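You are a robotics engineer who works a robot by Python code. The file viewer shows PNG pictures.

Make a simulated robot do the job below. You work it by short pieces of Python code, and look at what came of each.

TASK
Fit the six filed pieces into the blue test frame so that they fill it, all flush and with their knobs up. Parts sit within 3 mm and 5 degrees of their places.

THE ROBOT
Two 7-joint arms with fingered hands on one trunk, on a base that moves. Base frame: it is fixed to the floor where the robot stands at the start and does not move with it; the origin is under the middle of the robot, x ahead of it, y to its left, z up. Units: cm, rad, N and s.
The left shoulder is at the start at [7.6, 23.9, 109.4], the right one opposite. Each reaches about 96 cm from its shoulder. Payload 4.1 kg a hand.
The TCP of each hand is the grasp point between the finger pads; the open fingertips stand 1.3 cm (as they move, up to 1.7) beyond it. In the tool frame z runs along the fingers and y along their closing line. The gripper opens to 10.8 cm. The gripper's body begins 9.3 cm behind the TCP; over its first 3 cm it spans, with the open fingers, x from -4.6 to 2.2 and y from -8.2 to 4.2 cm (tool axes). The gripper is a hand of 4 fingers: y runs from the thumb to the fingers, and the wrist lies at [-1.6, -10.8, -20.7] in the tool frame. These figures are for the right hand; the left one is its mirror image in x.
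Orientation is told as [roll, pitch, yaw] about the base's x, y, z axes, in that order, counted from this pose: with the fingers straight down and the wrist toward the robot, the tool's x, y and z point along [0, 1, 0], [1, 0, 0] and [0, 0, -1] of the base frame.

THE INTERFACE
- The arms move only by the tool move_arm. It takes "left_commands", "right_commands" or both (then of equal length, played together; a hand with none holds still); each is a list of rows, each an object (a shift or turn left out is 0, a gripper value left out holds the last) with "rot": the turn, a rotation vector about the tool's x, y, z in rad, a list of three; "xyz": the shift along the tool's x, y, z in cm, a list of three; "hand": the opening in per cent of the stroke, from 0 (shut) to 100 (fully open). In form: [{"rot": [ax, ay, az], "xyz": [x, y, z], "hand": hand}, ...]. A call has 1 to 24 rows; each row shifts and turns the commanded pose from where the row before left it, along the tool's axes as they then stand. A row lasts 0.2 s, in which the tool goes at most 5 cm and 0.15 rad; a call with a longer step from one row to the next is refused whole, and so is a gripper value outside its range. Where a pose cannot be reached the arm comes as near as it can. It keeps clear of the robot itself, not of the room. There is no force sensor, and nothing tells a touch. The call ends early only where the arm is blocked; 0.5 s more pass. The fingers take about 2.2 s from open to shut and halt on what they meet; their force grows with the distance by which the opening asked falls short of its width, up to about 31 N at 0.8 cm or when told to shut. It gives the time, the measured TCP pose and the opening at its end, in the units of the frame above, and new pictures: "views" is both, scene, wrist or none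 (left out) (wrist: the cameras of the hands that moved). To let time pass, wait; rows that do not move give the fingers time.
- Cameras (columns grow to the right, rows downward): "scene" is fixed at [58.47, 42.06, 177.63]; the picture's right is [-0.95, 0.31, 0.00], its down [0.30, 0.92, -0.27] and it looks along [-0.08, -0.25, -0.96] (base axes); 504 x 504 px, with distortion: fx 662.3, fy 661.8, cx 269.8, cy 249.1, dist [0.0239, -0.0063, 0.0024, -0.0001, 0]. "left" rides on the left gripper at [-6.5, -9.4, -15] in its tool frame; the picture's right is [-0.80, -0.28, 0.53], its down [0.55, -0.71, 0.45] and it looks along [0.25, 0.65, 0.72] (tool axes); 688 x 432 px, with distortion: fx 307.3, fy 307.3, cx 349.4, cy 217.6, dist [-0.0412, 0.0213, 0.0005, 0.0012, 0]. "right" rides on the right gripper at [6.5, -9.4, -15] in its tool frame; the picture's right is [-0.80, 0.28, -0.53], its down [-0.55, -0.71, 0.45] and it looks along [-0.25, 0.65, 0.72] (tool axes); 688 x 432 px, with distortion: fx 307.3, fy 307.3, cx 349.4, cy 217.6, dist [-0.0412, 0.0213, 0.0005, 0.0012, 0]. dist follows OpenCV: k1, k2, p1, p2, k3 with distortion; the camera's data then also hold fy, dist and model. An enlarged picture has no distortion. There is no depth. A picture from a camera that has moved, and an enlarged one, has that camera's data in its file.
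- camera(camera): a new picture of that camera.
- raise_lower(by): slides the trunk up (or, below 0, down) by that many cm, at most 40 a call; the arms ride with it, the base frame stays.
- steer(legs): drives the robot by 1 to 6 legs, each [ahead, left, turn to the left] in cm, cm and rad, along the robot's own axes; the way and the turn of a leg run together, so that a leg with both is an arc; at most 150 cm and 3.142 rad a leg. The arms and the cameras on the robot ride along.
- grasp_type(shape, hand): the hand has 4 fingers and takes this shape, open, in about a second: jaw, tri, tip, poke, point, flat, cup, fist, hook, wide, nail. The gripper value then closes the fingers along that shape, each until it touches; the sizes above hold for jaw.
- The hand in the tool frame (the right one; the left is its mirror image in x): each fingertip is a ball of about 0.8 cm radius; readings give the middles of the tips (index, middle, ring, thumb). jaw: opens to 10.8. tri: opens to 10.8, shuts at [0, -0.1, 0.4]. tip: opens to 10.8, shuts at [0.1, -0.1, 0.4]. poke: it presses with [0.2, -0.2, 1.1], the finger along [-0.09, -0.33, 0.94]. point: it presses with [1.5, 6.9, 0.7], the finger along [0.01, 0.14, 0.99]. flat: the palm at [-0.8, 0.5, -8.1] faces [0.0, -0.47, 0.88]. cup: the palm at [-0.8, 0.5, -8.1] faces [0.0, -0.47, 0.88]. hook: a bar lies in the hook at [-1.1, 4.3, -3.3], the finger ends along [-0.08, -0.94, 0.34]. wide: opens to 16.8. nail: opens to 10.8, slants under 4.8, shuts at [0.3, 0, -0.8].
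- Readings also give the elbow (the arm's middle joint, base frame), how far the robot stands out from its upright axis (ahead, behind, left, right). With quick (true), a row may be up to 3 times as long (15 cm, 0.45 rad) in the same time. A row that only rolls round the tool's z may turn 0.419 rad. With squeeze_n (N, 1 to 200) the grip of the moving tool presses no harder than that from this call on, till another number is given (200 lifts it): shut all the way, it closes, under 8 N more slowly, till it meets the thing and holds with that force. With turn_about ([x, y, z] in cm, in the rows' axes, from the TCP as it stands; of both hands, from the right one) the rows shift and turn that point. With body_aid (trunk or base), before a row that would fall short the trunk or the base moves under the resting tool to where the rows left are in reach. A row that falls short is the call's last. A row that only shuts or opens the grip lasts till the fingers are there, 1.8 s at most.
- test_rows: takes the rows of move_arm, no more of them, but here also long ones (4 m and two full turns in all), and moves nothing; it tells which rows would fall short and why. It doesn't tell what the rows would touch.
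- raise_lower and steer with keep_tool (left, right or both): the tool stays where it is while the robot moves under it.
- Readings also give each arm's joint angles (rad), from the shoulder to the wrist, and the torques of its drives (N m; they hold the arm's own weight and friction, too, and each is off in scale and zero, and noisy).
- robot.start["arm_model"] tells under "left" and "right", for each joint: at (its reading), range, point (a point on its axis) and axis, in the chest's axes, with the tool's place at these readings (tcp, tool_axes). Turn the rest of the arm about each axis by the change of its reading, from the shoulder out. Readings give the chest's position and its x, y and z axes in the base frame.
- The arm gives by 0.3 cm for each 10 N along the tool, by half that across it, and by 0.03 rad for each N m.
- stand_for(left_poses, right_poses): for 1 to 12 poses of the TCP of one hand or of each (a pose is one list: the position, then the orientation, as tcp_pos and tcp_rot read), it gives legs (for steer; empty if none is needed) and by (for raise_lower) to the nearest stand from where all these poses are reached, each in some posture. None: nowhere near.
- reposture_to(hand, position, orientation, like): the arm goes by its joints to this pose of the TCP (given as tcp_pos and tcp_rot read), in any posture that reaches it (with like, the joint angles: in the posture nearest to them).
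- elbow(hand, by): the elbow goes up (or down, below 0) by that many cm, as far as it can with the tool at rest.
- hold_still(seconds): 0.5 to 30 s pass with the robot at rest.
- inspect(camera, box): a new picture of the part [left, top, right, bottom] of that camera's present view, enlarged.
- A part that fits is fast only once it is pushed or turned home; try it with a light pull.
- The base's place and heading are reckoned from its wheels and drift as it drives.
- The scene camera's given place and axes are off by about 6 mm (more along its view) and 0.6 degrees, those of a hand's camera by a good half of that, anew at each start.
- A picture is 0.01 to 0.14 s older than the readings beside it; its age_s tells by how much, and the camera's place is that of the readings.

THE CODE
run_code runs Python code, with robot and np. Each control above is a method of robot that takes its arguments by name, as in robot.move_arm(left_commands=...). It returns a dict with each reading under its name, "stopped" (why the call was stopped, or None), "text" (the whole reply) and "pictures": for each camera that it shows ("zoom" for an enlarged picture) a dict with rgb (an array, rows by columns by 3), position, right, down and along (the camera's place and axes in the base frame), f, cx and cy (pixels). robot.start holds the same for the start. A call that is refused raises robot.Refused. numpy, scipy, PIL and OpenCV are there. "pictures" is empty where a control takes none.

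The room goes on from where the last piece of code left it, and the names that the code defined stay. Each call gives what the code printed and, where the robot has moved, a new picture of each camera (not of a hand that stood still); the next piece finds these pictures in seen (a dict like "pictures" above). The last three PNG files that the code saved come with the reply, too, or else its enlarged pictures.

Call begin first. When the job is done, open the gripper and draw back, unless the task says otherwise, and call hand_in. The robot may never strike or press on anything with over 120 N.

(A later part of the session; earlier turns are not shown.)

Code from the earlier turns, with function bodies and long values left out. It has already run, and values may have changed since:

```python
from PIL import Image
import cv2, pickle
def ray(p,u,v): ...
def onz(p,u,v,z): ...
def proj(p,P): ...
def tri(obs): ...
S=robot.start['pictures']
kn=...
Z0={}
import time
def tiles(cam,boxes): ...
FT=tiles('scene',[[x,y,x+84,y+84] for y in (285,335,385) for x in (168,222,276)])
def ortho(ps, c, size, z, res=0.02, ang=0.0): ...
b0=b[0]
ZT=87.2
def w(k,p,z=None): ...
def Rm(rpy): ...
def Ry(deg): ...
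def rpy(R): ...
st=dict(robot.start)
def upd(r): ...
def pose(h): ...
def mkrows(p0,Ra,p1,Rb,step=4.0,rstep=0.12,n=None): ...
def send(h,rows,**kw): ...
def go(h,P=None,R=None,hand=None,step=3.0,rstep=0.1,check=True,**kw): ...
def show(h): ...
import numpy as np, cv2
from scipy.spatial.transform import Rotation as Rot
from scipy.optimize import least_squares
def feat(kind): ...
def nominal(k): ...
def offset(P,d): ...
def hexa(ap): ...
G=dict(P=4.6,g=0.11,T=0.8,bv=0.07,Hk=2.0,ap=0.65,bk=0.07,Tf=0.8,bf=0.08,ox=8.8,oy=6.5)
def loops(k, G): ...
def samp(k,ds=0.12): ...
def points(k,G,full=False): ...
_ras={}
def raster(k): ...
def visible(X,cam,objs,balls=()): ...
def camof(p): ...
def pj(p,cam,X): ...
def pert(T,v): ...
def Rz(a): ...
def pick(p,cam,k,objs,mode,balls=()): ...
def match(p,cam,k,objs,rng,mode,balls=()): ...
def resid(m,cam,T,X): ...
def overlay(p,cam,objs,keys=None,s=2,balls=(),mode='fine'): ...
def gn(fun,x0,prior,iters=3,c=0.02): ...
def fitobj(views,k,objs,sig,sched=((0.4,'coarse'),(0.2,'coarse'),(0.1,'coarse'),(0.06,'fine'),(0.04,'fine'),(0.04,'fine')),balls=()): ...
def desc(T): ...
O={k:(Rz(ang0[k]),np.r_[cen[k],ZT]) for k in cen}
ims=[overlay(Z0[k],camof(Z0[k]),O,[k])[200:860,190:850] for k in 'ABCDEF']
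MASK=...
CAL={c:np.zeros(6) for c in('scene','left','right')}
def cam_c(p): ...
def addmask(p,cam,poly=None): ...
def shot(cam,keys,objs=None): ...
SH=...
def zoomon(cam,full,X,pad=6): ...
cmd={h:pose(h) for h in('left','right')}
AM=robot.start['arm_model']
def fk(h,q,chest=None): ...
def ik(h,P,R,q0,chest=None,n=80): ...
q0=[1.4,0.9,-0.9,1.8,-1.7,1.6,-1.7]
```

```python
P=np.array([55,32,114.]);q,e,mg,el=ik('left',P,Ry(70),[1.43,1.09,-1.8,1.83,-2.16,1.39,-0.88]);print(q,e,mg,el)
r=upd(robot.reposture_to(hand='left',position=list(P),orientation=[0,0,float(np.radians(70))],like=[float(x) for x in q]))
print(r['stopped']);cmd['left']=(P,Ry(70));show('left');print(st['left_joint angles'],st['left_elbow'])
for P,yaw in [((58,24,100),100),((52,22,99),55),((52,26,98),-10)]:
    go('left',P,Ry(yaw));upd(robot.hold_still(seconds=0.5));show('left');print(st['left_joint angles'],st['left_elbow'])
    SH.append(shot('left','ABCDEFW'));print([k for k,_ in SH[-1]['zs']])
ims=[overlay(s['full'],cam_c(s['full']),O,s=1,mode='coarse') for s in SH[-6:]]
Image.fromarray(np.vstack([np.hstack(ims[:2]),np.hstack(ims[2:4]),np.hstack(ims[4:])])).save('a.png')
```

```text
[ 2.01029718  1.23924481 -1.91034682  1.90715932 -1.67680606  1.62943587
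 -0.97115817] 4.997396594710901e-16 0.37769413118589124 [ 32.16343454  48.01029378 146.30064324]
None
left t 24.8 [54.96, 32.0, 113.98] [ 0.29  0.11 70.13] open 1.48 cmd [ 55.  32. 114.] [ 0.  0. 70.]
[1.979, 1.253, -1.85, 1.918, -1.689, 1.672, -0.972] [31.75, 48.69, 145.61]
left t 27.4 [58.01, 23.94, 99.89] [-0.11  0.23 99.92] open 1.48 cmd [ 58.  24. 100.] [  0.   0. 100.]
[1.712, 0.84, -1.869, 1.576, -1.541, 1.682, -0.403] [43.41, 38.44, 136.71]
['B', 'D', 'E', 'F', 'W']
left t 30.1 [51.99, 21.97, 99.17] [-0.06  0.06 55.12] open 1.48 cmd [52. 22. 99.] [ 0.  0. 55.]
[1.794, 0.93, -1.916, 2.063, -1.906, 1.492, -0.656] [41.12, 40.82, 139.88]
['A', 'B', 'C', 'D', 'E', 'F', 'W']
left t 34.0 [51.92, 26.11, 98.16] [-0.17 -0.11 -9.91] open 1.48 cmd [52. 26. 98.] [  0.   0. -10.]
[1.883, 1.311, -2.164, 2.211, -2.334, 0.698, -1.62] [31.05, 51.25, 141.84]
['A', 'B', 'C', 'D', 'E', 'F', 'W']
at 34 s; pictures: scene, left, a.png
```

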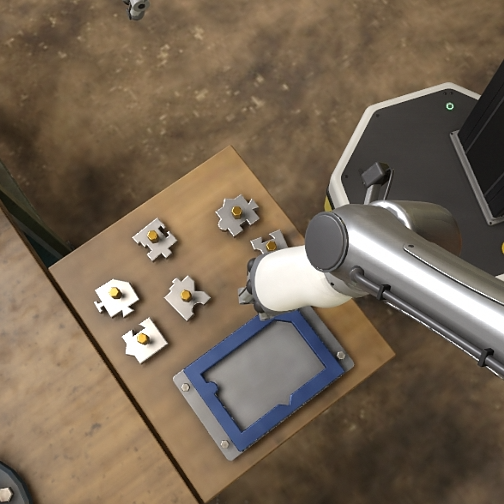

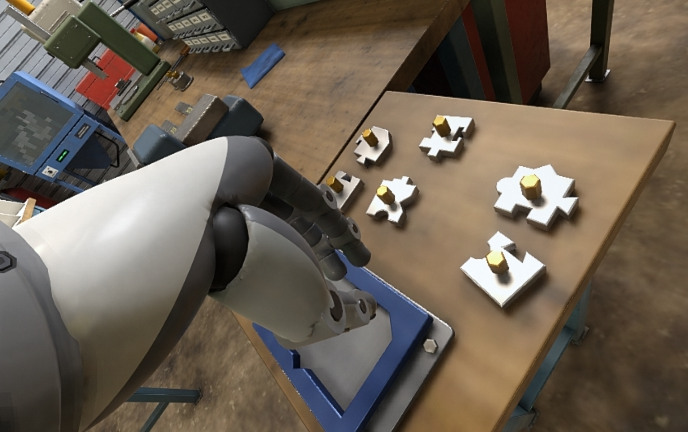

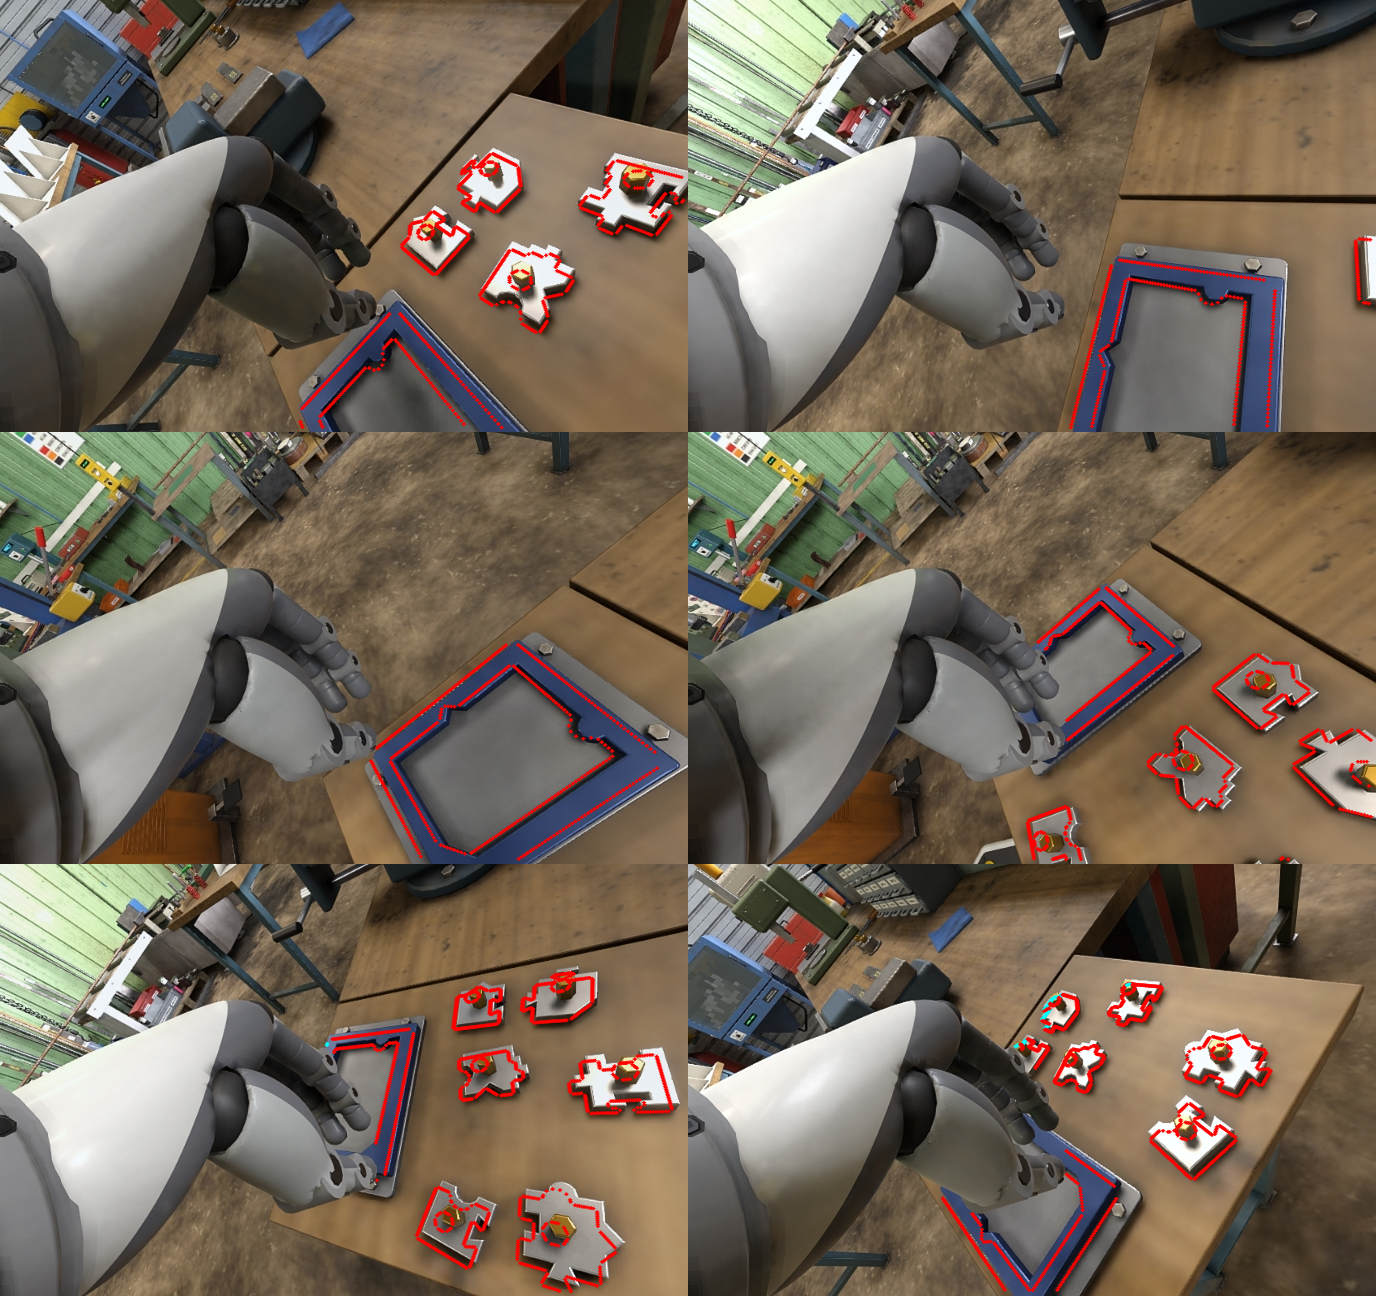

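```python
SH.append(shot('right','ABCDEFW'))
GK=['P','g','T','bv','Hk','ap','bk','Tf','bf','ox','oy'];GS=np.array([.1,.05,.2,.03,.2,.05,.03,.2,.03,.1,.1])
KEY='ABCDEFW';CN=['scene','left','right']
def yawof(R): return np.degrees(np.arctan2(R[1,0],R[0,0]))
x0=np.r_[np.concatenate([[O[k][1][0],O[k][1][1],np.radians(yawof(O[k][0]))] for k in KEY]),ZT,87.7,[G[k] for k in GK],np.zeros(18),np.zeros(6*len(SH))]
def unpack(x):
    objs={k:(Rz(np.degrees(x[3*i+2])),np.array([x[3*i],x[3*i+1],x[22] if k=='W' else x[21]])) for i,k in enumerate(KEY)}
    g=dict(zip(GK,x[23:34]));cal={c:x[34+6*i:40+6*i] for i,c in enumerate(CN)}
    cams=[pert(pert(camof(s['full']),cal[s['cam']]),x[52+6*i:58+6*i]) for i,s in enumerate(SH)]
    return objs,g,cal,cams
def bundle(x,sched):
    for rng,mode,gs in sched:
        objs,g,cal,cams=unpack(x);G.update(g);_ras.clear()
        ms=[(m,i) for m,i in [(match(p,cams[i],k,objs,rng,mode),i) for i,s in enumerate(SH) for k,p in s['zs']] if m]
        w=np.concatenate([m['w']*np.minimum(1,m['sc']/40) for m,_ in ms])
        def fun(y):
            objs,g,cal,cams=unpack(y);X={k:points(k,g) for k in KEY}
            return np.concatenate([resid(m,cams[i],objs[m['k']],X[m['k']]) for m,i in ms]),w
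        ps=np.r_[np.tile([2,2,.1],7),2,2,GS*gs,[.5,.5,.9,.01,.01,.01],np.tile([.3,.3,.3,.006,.006,.006],2),np.concatenate([[1e-4]*6 if s['cam']=='scene' else [.01,.01,.01,.0004,.0004,.0004] for s in SH])]
        x,r,H=gn(fun,x,(x0,ps),2,max(0.015,rng/4))
        print(rng,mode,len(r),np.median(abs(r)).round(4))
    return x
t0=time.time()
xb=bundle(x0.copy(),[(0.9,'coarse',.01),(0.7,'coarse',.01),(0.5,'coarse',.01),(0.3,'coarse',.1),(0.2,'coarse',.1),(0.1,'coarse',.3),(0.07,'fine',1),(0.05,'fine',1),(0.04,'fine',1)])
print(time.time()-t0)
objs,g,cal,cams=unpack(xb);print({k:round(v,3) for k,v in g.items()});print({k:v.round(4) for k,v in cal.items()})
for k in KEY: print(k,desc(objs[k]))
np.set_printoptions(suppress=True,linewidth=150);print(xb[52:].reshape(-1,6).round(4))
sel=[(1,1),(4,2),(6,0),(8,1),(2,1),(9,0)]
ims=[overlay(SH[i]['zs'][j][1],cams[i],objs,[SH[i]['zs'][j][0]],s=1) for i,j in sel]
Image.fromarray(np.vstack([np.hstack(ims[:2]),np.hstack(ims[2:4]),np.hstack(ims[4:])])).save('a.png')
```

```text
0.9 coarse 10472 0.2288
0.7 coarse 10508 0.0866
0.5 coarse 10353 0.0626
0.3 coarse 10099 0.0414
0.2 coarse 9960 0.0317
0.1 coarse 9613 0.0221
0.07 fine 20699 0.0197
0.05 fine 20418 0.018
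0.04 fine 20456 0.0177
68.32354950904846
{'P': np.float64(4.599), 'g': np.float64(0.106), 'T': np.float64(1.225), 'bv': np.float64(0.083), 'Hk': np.float64(2.011), 'ap': np.float64(0.635), 'bk': np.float64(0.093), 'Tf': np.float64(1.245), 'bf': np.float64(0.088), 'ox': np.float64(8.59), 'oy': np.float64(6.436)}
{'scene': array([ 0.5438,  0.009 ,  0.5591,  0.002 , -0.0119,  0.0013]), 'left': array([-0.1671, -0.0903, -0.1504, -0.0027,  0.0017,  0.0016]), 'right': array([-0.047 ,  0.1073,  0.1743,  0.0104, -0.0006,  0.0008])}
A [54.124 11.846 87.432] rpy [   0.      0.   -161.82]
B [51.069 18.186 87.432] rpy [0.   0.   4.43]
C [66.295 11.61  87.432] rpy [ 0.    0.   23.17]
D [64.206 21.163 87.432] rpy [  0.     0.   117.07]
E [73.329 17.776 87.432] rpy [ 0.    0.   15.36]
F [71.31  24.999 87.432] rpy [  0.     0.   108.65]
W [57.261 33.931 88.198] rpy [ 0.    0.   18.74]
[[ 0.      0.      0.      0.     -0.      0.    ]
 [-0.0205 -0.0065 -0.0077  0.0006 -0.0008 -0.0003]
 [ 0.      0.0007  0.0013  0.0001 -0.     -0.0002]
 [ 0.0086 -0.0079 -0.0061  0.0002  0.0005 -0.0003]
 [-0.0293 -0.0007 -0.0052  0.0003 -0.001   0.0003]
 [ 0.0127 -0.0048 -0.0042  0.      0.0005 -0.0004]
 [-0.0051  0.0004  0.0048  0.     -0.0003  0.0001]
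 [ 0.0086 -0.0039  0.0094  0.0002  0.0003 -0.0003]
 [ 0.0111  0.0285  0.0093 -0.0014  0.0004  0.0012]
 [ 0.0137 -0.0052 -0.0004  0.0001  0.0005 -0.0003]
 [-0.0001 -0.0006 -0.0012 -0.0001  0.      0.0002]]
at 34 s; pictures: a.png
```

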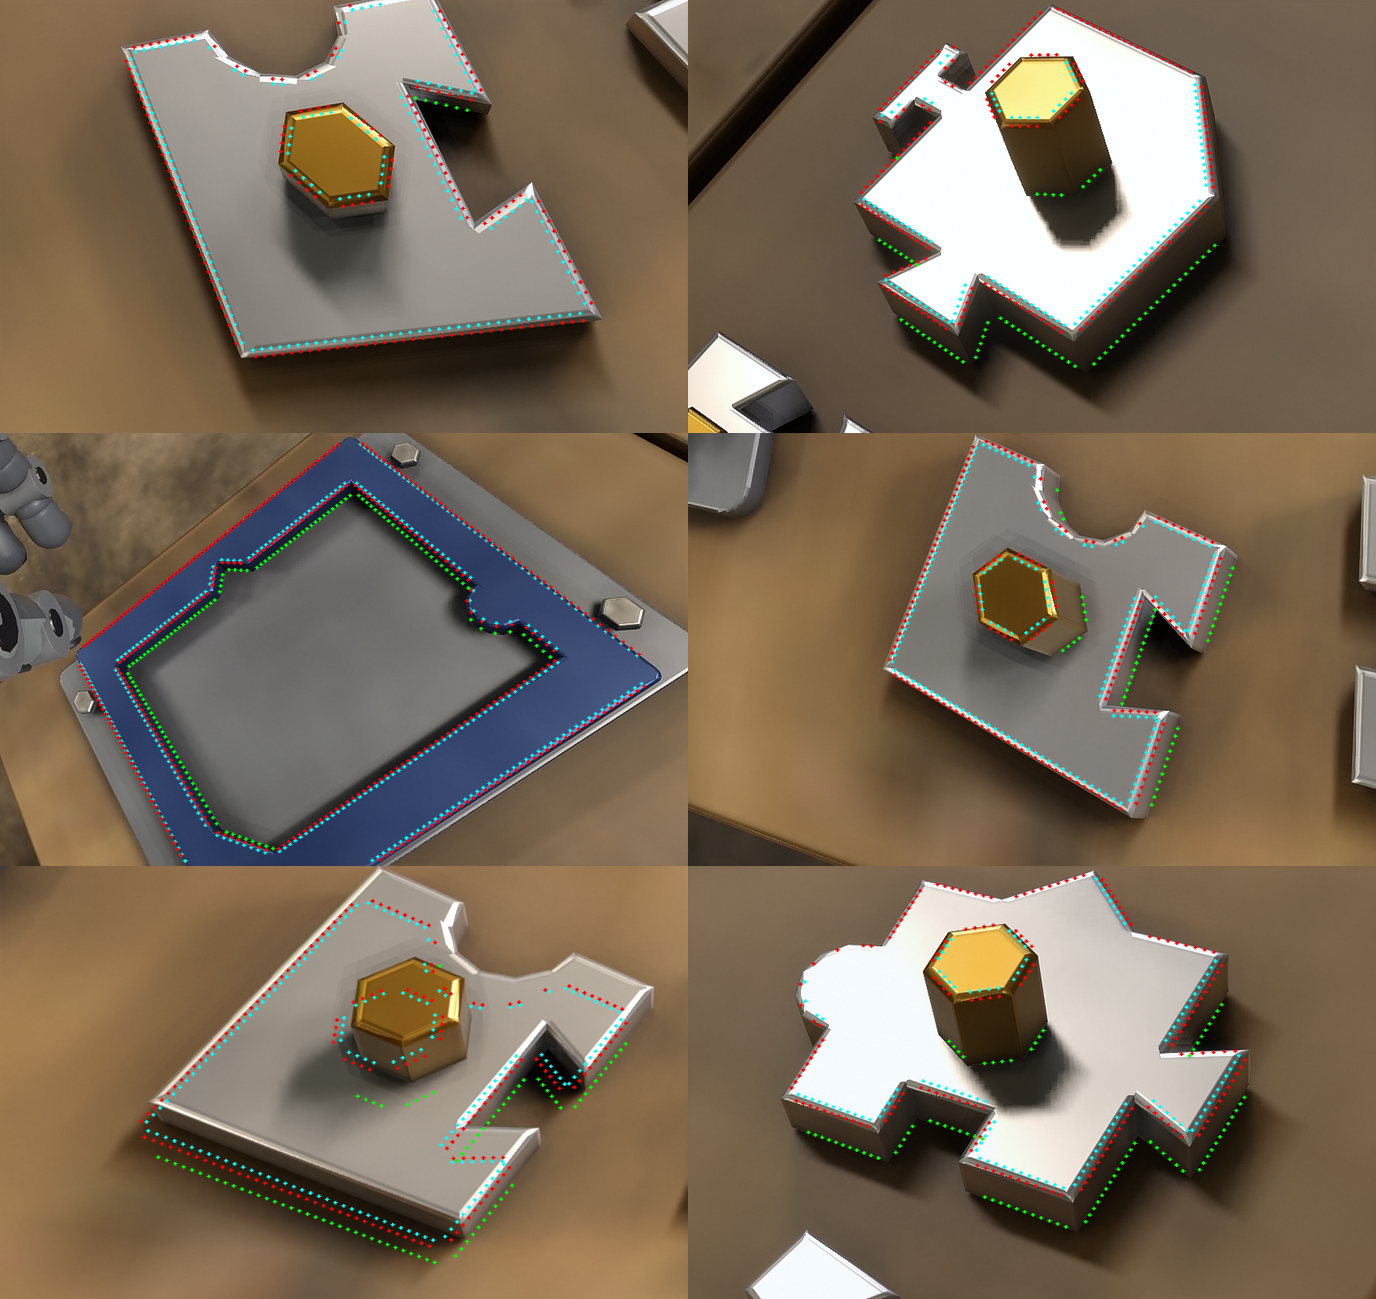

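```python
oB=loops('B',G)[0][0];print(oB.round(2))
def wp(k,p,objs=objs): return objs[k][0]@np.array(p,float)+objs[k][1]
h_=2.245
obs=[(b0,(179,102),wp('B',(h_,h_,-.05))),(b0,(32,255),wp('B',(-h_,h_,-.05))),(b0,(232,335),wp('B',(-h_,-h_,-.05))),(b0,(354,181),wp('B',(h_,-h_,-.05))),(b0,(197,187),wp('B',(0,0,2))),
(b0,(521,214),wp('A',(0,0,2))),(b0,(455,148),wp('A',(-h_,-h_,-.05))),(b0,(619,184),wp('A',(-h_,h_,-.05))),(b0,(392,300),wp('A',(h_,-h_,-.05))),(b0,(573,330),wp('A',(h_,h_,-.05)))]
obs+=[(S['right'],kn[k][1],wp(k,(0,0,2))) for k in 'CDEF']
f=lambda v:np.r_[np.concatenate([pj(p,pert(camof(p),v),X[None])[0]-u for p,u,X in obs]),v/np.array([.3,.3,.3,.006,.006,.006])]
s_=least_squares(f,np.zeros(6));print(s_.x,s_.fun.round(1))
xb[46:52]=s_.x
def bundle(x,sched):
    for rng,mode,gs in sched:
        objs,g,cal,cams=unpack(x);G.update(g);_ras.clear()
        ms=[(m,i) for m,i in [(match(p,cams[i],k,objs,rng,mode),i) for i,s in enumerate(SH) for k,p in s['zs']] if m]
        w=np.concatenate([m['w']*np.minimum(1,m['sc']/40) for m,_ in ms])
        def fun(y):
            objs,g,cal,cams=unpack(y);X={k:points(k,g) for k in KEY}
            return np.concatenate([resid(m,cams[i],objs[m['k']],X[m['k']]) for m,i in ms]),w
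        ps=np.r_[np.tile([2,2,.1],7),2,2,GS*gs,[.5,.5,.9,.01,.01,.01],np.tile([.3,.3,.3,.006,.006,.006],2),np.concatenate([[1e-4]*6 if s['cam']=='scene' else [.05,.05,.05,.002,.002,.002] for s in SH])]
        xp=x0.copy()
        if gs<0.5: xp[23:34]=x[23:34]
        x,r,H=gn(fun,x,(xp,ps),2,max(0.015,rng/4))
        print(rng,mode,len(r),np.median(abs(r)).round(4))
    return x
xb=bundle(xb,[(0.25,'coarse',.01),(0.15,'coarse',.01),(0.1,'coarse',.01),(0.1,'fine',1),(0.07,'fine',1),(0.05,'fine',1),(0.04,'fine',1),(0.04,'fine',1)])
objs,g,cal,cams=unpack(xb);print({k:round(float(v),3) for k,v in g.items()});print({k:v.round(4) for k,v in cal.items()})
for k in KEY: print(k,desc(objs[k]))
print(xb[52:].reshape(-1,6).round(4))
sel=[(1,1),(4,2),(6,0),(8,1),(2,1),(9,0)]
ims=[overlay(SH[i]['zs'][j][1],cams[i],objs,[SH[i]['zs'][j][0]],s=1) for i,j in sel]
Image.fromarray(np.vstack([np.hstack(ims[:2]),np.hstack(ims[2:4]),np.hstack(ims[4:])])).save('a.png')
```

```text
[[-2.25 -2.25]
 [-0.57 -2.25]
 [-1.03 -1.33]
 [ 1.03 -1.33]
 [ 0.57 -2.25]
 [ 2.25 -2.25]
 [ 2.25 -0.96]
 [ 1.81 -0.84]
 [ 1.46 -0.49]
 [ 1.32 -0.  ]
 [ 1.46  0.49]
 [ 1.81  0.84]
 [ 2.25  0.96]
 [ 2.25  2.25]
 [-2.25  2.25]]
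[-0.13005263  0.22178366  0.15959718  0.00233179 -0.00440612 -0.0016998 ] [-1.2  1.8  0.2 -0.7 -0.8 -3.7 -1.3 -0.8 -0.4  1.6  1.1  2.2  0.  -0.  -0.4  0.2  2.   0.   0.5 -0.2  0.4 -0.9  0.1 -0.1 -0.   0.4  0.4  0.1 -0.4
  0.7  0.5  0.4 -0.7 -0.3]
0.25 coarse 10773 0.0237
0.15 coarse 10773 0.0194
0.1 coarse 10762 0.0165
0.1 fine 23277 0.0177
0.07 fine 23264 0.0161
0.05 fine 23206 0.015
0.04 fine 23221 0.0145
0.04 fine 23177 0.0142
{'P': 4.587, 'g': 0.107, 'T': 1.239, 'bv': 0.073, 'Hk': 1.986, 'ap': 0.646, 'bk': 0.114, 'Tf': 1.306, 'bf': 0.088, 'ox': 8.577, 'oy': 6.424}
{'scene': array([ 0.5138,  0.0986,  0.6036,  0.0034, -0.0119,  0.0023]), 'left': array([-0.1255, -0.1126, -0.2113, -0.0023,  0.001 ,  0.0024]), 'right': array([-0.1961,  0.1235,  0.0801,  0.0007, -0.003 , -0.0052])}
A [54.124 11.812 87.48 ] rpy [   0.      0.   -161.81]
B [51.071 18.148 87.48 ] rpy [0.   0.   4.38]
C [66.286 11.564 87.48 ] rpy [ 0.    0.   23.16]
D [64.221 21.121 87.48 ] rpy [  0.     0.   117.04]
E [73.328 17.717 87.48 ] rpy [ 0.    0.   15.22]
F [71.318 24.943 87.48 ] rpy [  0.     0.   108.68]
W [57.289 33.877 88.253] rpy [ 0.    0.   18.66]
[[ 0.      0.      0.      0.     -0.      0.    ]
 [-0.0808 -0.0221 -0.0379  0.0006  0.0001  0.    ]
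 [-0.0175 -0.0104  0.0631 -0.0002  0.001  -0.0007]
 [ 0.0255 -0.0323  0.0054  0.0002  0.0004 -0.0009]
 [-0.0631  0.008  -0.0521  0.0016 -0.0017  0.    ]
 [ 0.0334 -0.0139  0.0016  0.0004  0.0009 -0.0006]
 [-0.0175  0.007   0.0087 -0.     -0.0004  0.0014]
 [ 0.018   0.0113  0.0232 -0.0007 -0.0001  0.0002]
 [ 0.045   0.0441  0.0336 -0.0025  0.0002  0.0013]
 [ 0.0361 -0.0053  0.0116  0.0002  0.0007 -0.0012]
 [ 0.0121  0.0138 -0.0609  0.0003 -0.0014  0.0001]]
at 34 s; pictures: a.png
```

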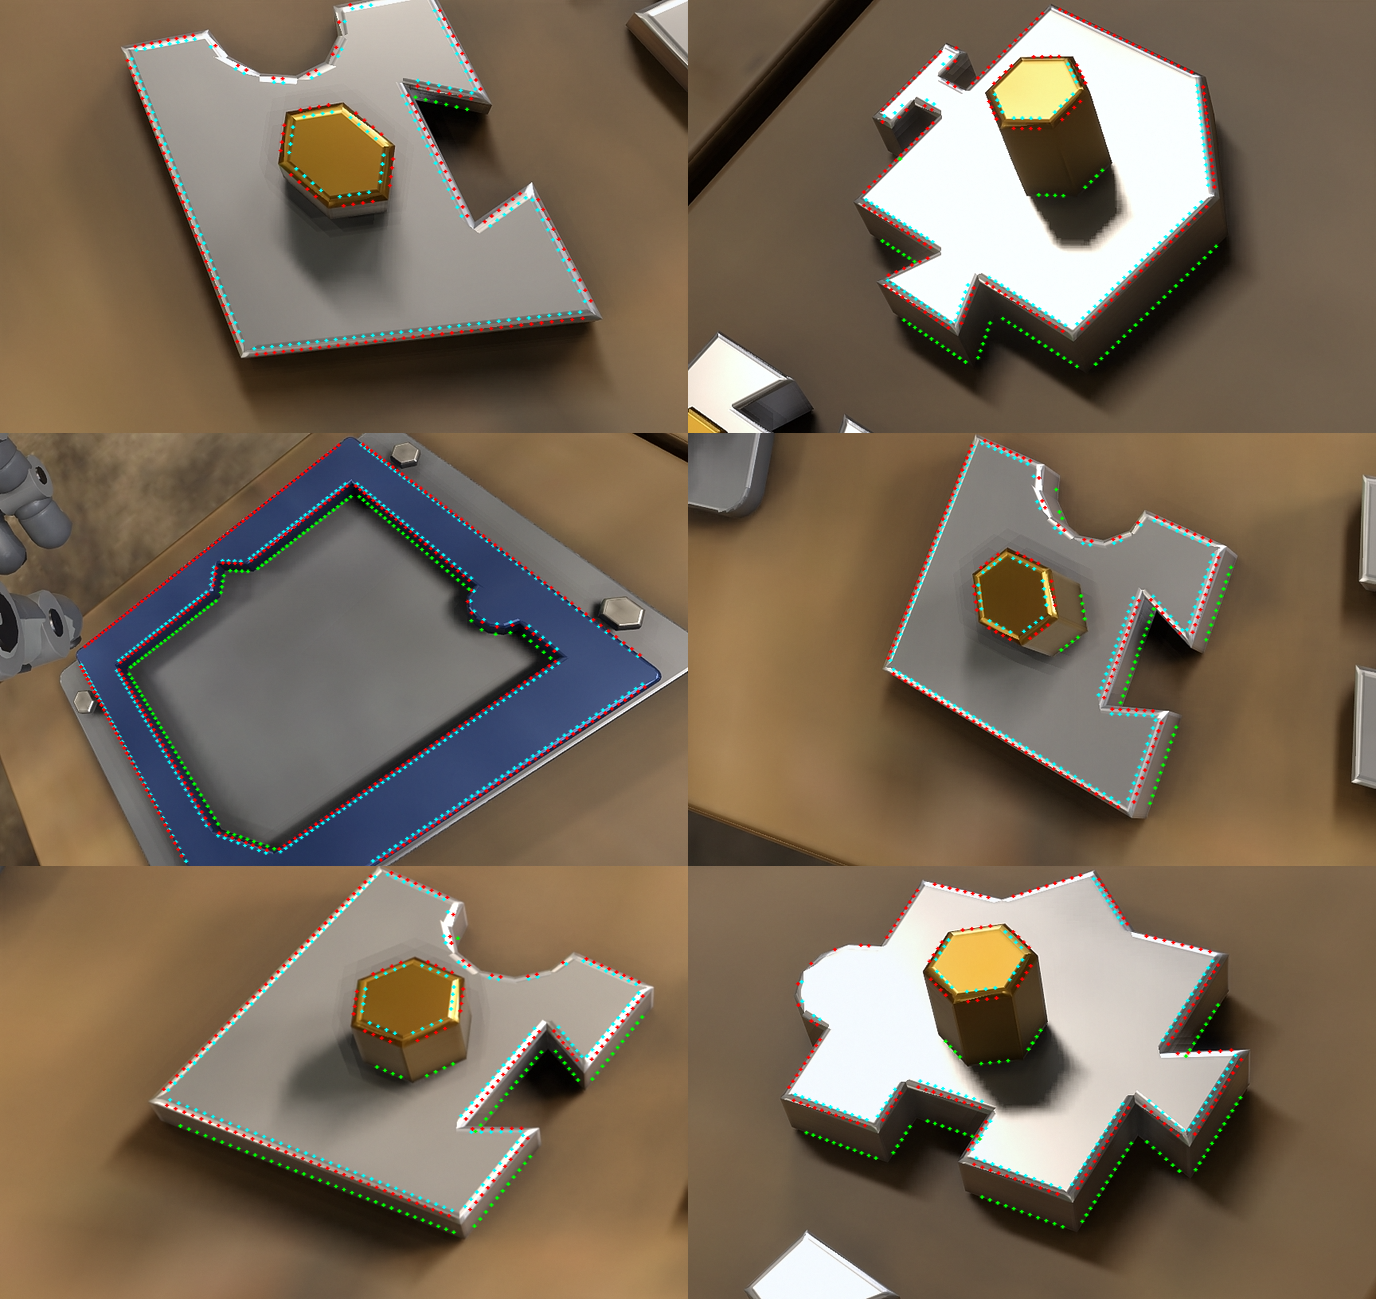

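```python
G.update({k:float(v) for k,v in g.items()});G.update(Tf=1.25,T=1.22);_ras.clear();O=dict(objs);CAL={k:v.copy() for k,v in cal.items()}
pickle.dump((G,O,CAL),open('cal.pkl','wb'))
CT={'right':(np.array([[-0.80,0.28,-0.53],[-0.55,-0.71,0.45],[-0.25,0.65,0.72]]).T,np.array([6.5,-9.4,-15]))}
def lookpose(C,target,px,roll):
    Rc,tc=CT['right'];u,_,v=np.linalg.svd(Rc);Rc=u@v
    dc=np.array([(px[0]-349.4)/307.3,(px[1]-217.6)/307.3,1]);dc/=np.linalg.norm(dc);dw=np.array(target)-C;dw/=np.linalg.norm(dw)
    Rw=Rot.align_vectors([dw,[0,0,-1]],[dc,[0,1,0]],weights=[1e6,1])[0].as_matrix();Rw=Rot.from_rotvec(dw*np.radians(roll)).as_matrix()@Rw
    R=Rw@Rc.T;return C-R@tc,R
for C in [(58,-10,112),(50,-6,112)]:
  for px in [(200,200),(330,90)]:
    for roll in range(-180,180,45):
        P,R=lookpose(np.array(C,float),O['W'][1],px,roll)
        q,e,mg,el=ik('right',P,R,st['right_joint angles'])
        if e<0.01: print(C,px,roll,P.round(0),np.degrees(rpy(R)).round(0),'wrist',(P+R@[-1.6,-10.8,-20.7]).round(0),q.round(1),round(mg,2),el.round(0))
```

```text
(58, -10, 112) (200, 200) -180 [ 50.   7. 108.] [-93.  57. 169.] wrist [ 51. -15. 117.] [ 0.9  0.7 -0.9  1.8 -1.2  1.  -0.3] 0.7 [ 37. -44. 109.]
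(58, -10, 112) (200, 200) -90 [ 62.   8. 111.] [-56. -14. 136.] wrist [ 61. -13. 121.] [ 1.8  0.8 -1.8  1.6 -2.7 -0.6 -2.9] 0.13 [ 44. -35. 140.]
(58, -10, 112) (200, 200) 45 [60.  0. 96.] [52.  8. 30.] wrist [ 61. -19. 109.] [ 0.8  0.6 -0.7  1.4 -1.5  1.  -2.9] 0.14 [ 36. -40. 105.]
(58, -10, 112) (200, 200) 90 [53.  1. 97.] [68. 45. 16.] wrist [ 56. -19. 109.] [ 0.8  0.8 -0.9  1.6 -1.4  0.9 -2. ] 0.93 [ 35. -45. 107.]
(58, -10, 112) (200, 200) 135 [ 49.   3. 102.] [91. 84. 15.] wrist [ 51. -18. 113.] [ 0.8  0.8 -0.9  1.8 -1.3  1.  -1.1] 0.74 [ 35. -46. 109.]
(58, -10, 112) (330, 90) -180 [ 57.   9. 114.] [-125.   50.  121.] wrist [ 49. -13. 115.] [ 0.7  0.6 -0.7  1.8 -1.5  0.6 -0.1] 0.68 [ 35. -41. 103.]
(58, -10, 112) (330, 90) 45 [51. -0. 97.] [66. 20. 57.] wrist [ 64. -17. 108.] [ 0.8  0.5 -0.7  1.2 -1.2  1.4 -3. ] 0.02 [ 37. -37. 104.]
(58, -10, 112) (330, 90) 90 [ 47.   3. 104.] [104.  43.  56.] wrist [ 57. -18. 106.] [ 0.6  0.6 -0.7  1.5 -1.1  1.2 -2.2] 0.78 [ 33. -40. 100.]
(58, -10, 112) (330, 90) 135 [ 50.   7. 110.] [165.  60.  84.] wrist [ 51. -17. 109.] [ 0.6  0.6 -0.7  1.7 -1.1  0.9 -1.3] 0.76 [ 30. -40.  99.]
(50, -6, 112) (200, 200) -180 [ 45.  12. 108.] [-89.  57. 161.] wrist [ 42.  -9. 118.] [ 0.9  0.7 -0.9  2.  -1.7  0.8  0.3] 0.48 [ 39. -41. 109.]
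(50, -6, 112) (200, 200) -90 [ 58.  11. 111.] [-54. -12. 124.] wrist [ 52.  -9. 121.] [ 1.8  0.8 -1.7  1.9 -2.7 -0.1 -2.8] 0.16 [ 44. -37. 138.]
(50, -6, 112) (200, 200) -45 [ 61.   8. 106.] [-17. -30.  86.] wrist [ 56. -11. 118.] [ 1.7  0.8 -1.8  1.7 -2.3 -0.1 -2.4] 0.51 [ 44. -37. 137.]
(50, -6, 112) (200, 200) 45 [54.  3. 96.] [50.  9. 19.] wrist [ 51. -16. 110.] [ 1.   0.9 -1.2  1.7 -1.7  0.5 -2.2] 0.79 [ 38. -46. 115.]
(50, -6, 112) (200, 200) 90 [47.  5. 97.] [65. 46.  3.] wrist [ 46. -15. 109.] [ 0.8  0.8 -1.   1.9 -1.8  0.8 -1.4] 0.62 [ 35. -46. 109.]
(50, -6, 112) (200, 200) 135 [ 44.   8. 102.] [ 72.  84. -14.] wrist [ 42. -12. 113.] [ 0.8  0.7 -1.   2.  -1.8  0.9 -0.5] 0.49 [ 36. -44. 108.]
(50, -6, 112) (330, 90) -180 [ 52.  13. 113.] [-124.   52.  111.] wrist [ 41.  -7. 115.] [ 0.6  0.4 -0.6  2.1 -2.2  0.8  0.5] 0.45 [ 32. -34.  97.]
(50, -6, 112) (330, 90) -90 [ 63.   6. 105.] [-46.   9. 104.] wrist [ 51.  -6. 122.] [ 2.1  0.6 -2.1  1.8 -2.5  0.2 -2.7] 0.32 [ 43. -26. 147.]
(50, -6, 112) (330, 90) 45 [45.  4. 97.] [65. 22. 46.] wrist [ 54. -14. 108.] [ 0.7  0.6 -0.8  1.6 -1.4  1.1 -2.6] 0.37 [ 34. -40. 102.]
(50, -6, 112) (330, 90) 90 [ 42.   9. 103.] [103.  45.  44.] wrist [ 47. -14. 107.] [ 0.5  0.6 -0.8  1.8 -1.3  0.9 -1.9] 0.72 [ 29. -41.  98.]
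(50, -6, 112) (330, 90) 135 [ 45.  12. 110.] [164.  61.  72.] wrist [ 42. -11. 110.] [ 0.5  0.5 -0.8  2.  -1.6  0.6 -0.8] 0.54 [ 30. -40.  98.]
at 34 s; pictures: none, as the robot has not moved
```

```python
OBS=lookpose(np.array([57,-13,114.]),O['W'][1],(200,200),90);print(OBS[0])
go('right',*OBS,hand=15);show('right');print(st['right_joint angles'],st['right_elbow'])
GR=np.array([0.04,0.12,1.6])  # piece origin in the tool frame when gripped
def grasp_pose(T,dy=0):
    R=Ry(yawof(T[0])+dy);return T[1]-R@GR,R
P,R=grasp_pose(O['B'])
go('left',P+[0,0,6],R,hand=26);go('left',P+[0,0,3],R);upd(robot.hold_still(seconds=0.5));show('left');print(st['left_fingertips'])
sl=shot('left','B');sr=shot('right','BW')
Image.fromarray(np.hstack([overlay(sl['zs'][0][1],cam_c(sl['full']),O,['B'],s=1),overlay(sr['zs'][-1][1],cam_c(sr['full']),O,['W'],s=1)])).save('a.png')
```

```text
[52.57684569 -2.36114975 99.07148462]
right t 38.1 [52.4, -2.55, 99.31] [67.55 44.92 14.27] open 1.59 cmd [52.58 -2.36 99.07] [67.63 45.16 14.18]
[0.682, 0.799, -0.74, 1.677, -1.44, 1.051, -1.946] [32.09, -47.07, 106.76]
left t 41.0 [50.95, 18.0, 92.19] [-0.06  0.06  4.3 ] open 2.65 cmd [50.95 18.1  92.08] [0.   0.   4.38]
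[[-0.91, 2.15, 0.39], [1.01, 2.11, 0.46], [2.72, -0.74, -5.97], [0.1, -2.18, 0.3]]
at 41 s; pictures: scene, right, left, a.png
```

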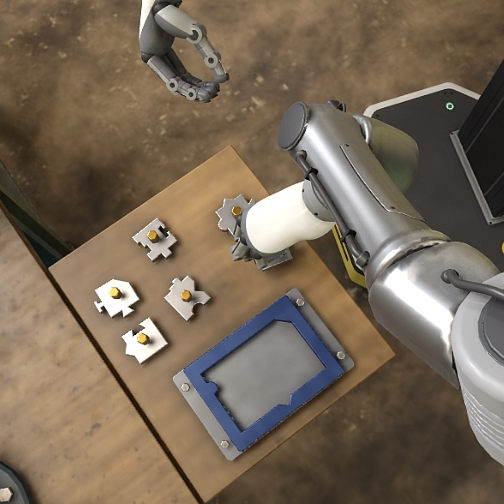

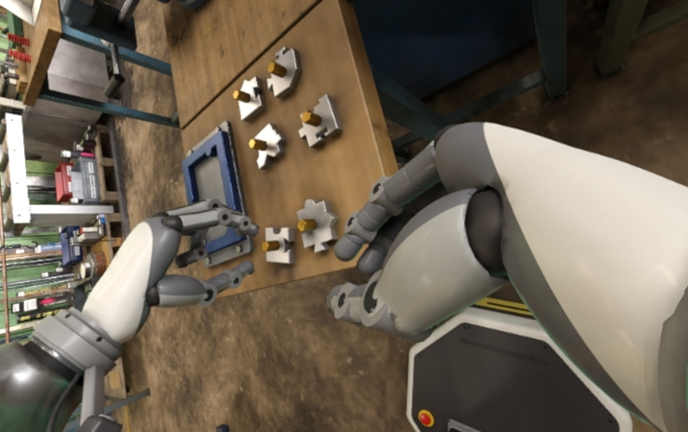

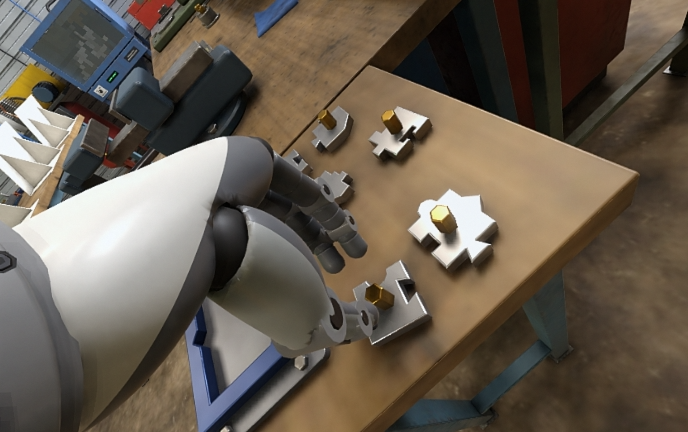

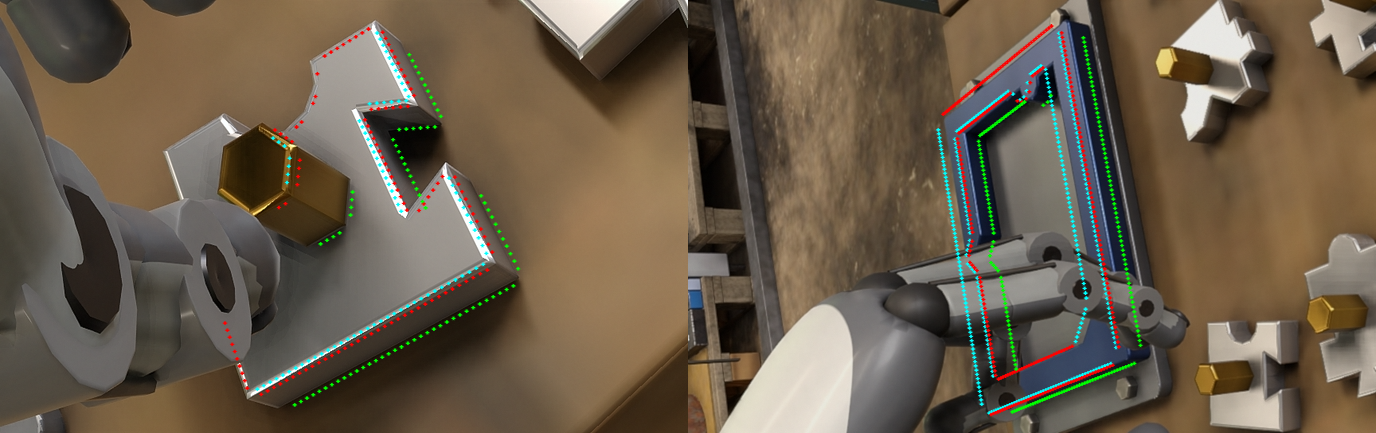

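```python
def rel(h,dP,dR=None,**kw):
    p0,Ra=cmd[h];return go(h,p0+np.array(dP,float),Ra if dR is None else dR@Ra,**kw)
def servo(h,P,R,n=3,tol=0.03,**kw):
    for i in range(n):
        p,Rr=pose(h);dR=R@Rr.T
        if np.linalg.norm(P-p)<tol and Rot.from_matrix(dR).magnitude()<0.003: break
        rel(h,P-p,dR,**kw)
    p,Rr=pose(h);print('servo err',(p-P).round(3),np.degrees(Rot.from_matrix(Rr@R.T).as_rotvec()).round(2))
P,R=grasp_pose(O['B'])
servo('left',P+[0,0,1.5],R,n=1,step=0.8);servo('left',P,R,step=0.6);show('left')
r=send('left',[{'hand':17}]);print(r['left_fingertips'],r['left_opening'])
a=tiles('left',[[270,225,450,338]])[0];b=tiles('right',[[205,205,325,280]])[0]
Image.fromarray(np.hstack([a['rgb'],b['rgb']])).save('a.png')
```

```text
servo err [ 0.025  0.041 -0.13 ] [-0.06  0.05 -0.2 ]
servo err [-0.085 -0.089 -0.06 ] [-0.1  -0.18 -0.14]
left t 44.2 [50.87, 18.01, 89.02] [-0.11 -0.17  4.24] open 2.65 cmd [50.89 18.06 89.01] [ 0.17 -0.12  4.42]
[[-0.89, 1.67, 0.44], [0.97, 1.71, 0.41], [2.72, -0.74, -5.97], [0.09, -1.77, 0.35]] 1.55
at 45 s; pictures: scene, left, a.png
```

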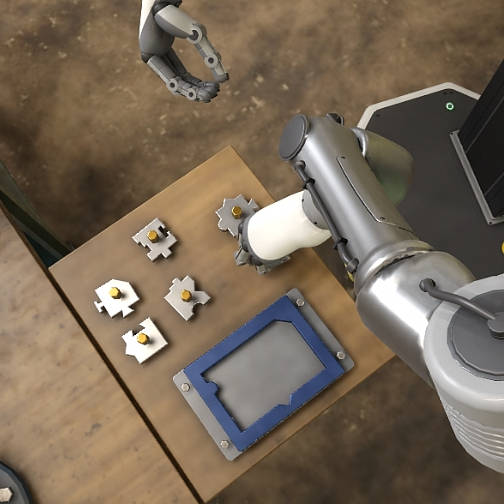

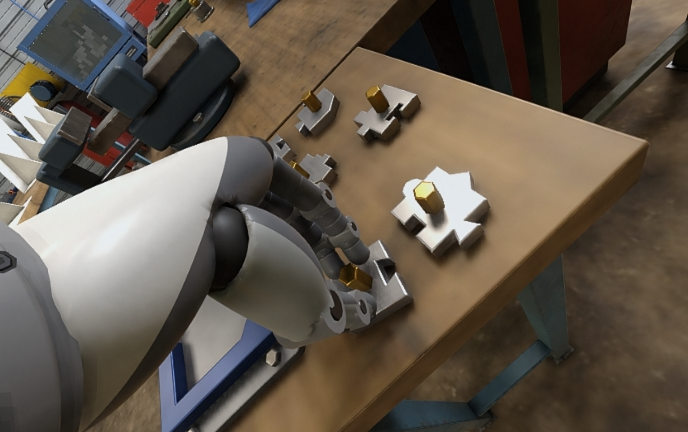

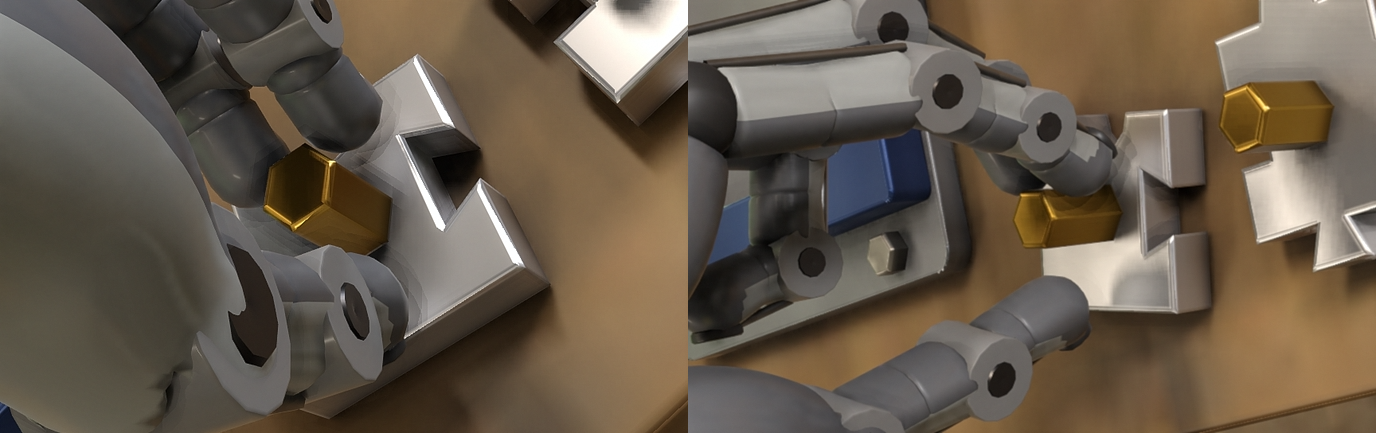

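```python
r=send('left',[{'hand':0}],squeeze_n=15);r=upd(robot.hold_still(seconds=0.7));print(r['left_fingertips'],r['left_opening']);show('left')
a=tiles('left',[[270,225,450,338]])[0];b=tiles('right',[[205,205,325,280]])[0]
addmask(a,'left');b['cam']='right'
Image.fromarray(np.vstack([overlay(a,cam_c(a),O,['B'],s=2),overlay(b,cam_c(b),O,['B'],s=2)])).save('a.png')
```

```text
[[-0.92, 0.96, 0.38], [0.84, 1.08, 0.41], [2.75, -0.62, -6.98], [-0.06, -1.04, 0.3]] 0.67
left t 47.3 [50.89, 18.01, 89.08] [ 0.34 -0.34  4.24] open 0.67 cmd [50.89 18.06 89.01] [ 0.17 -0.12  4.42]
at 47 s; pictures: scene, left, a.png
```

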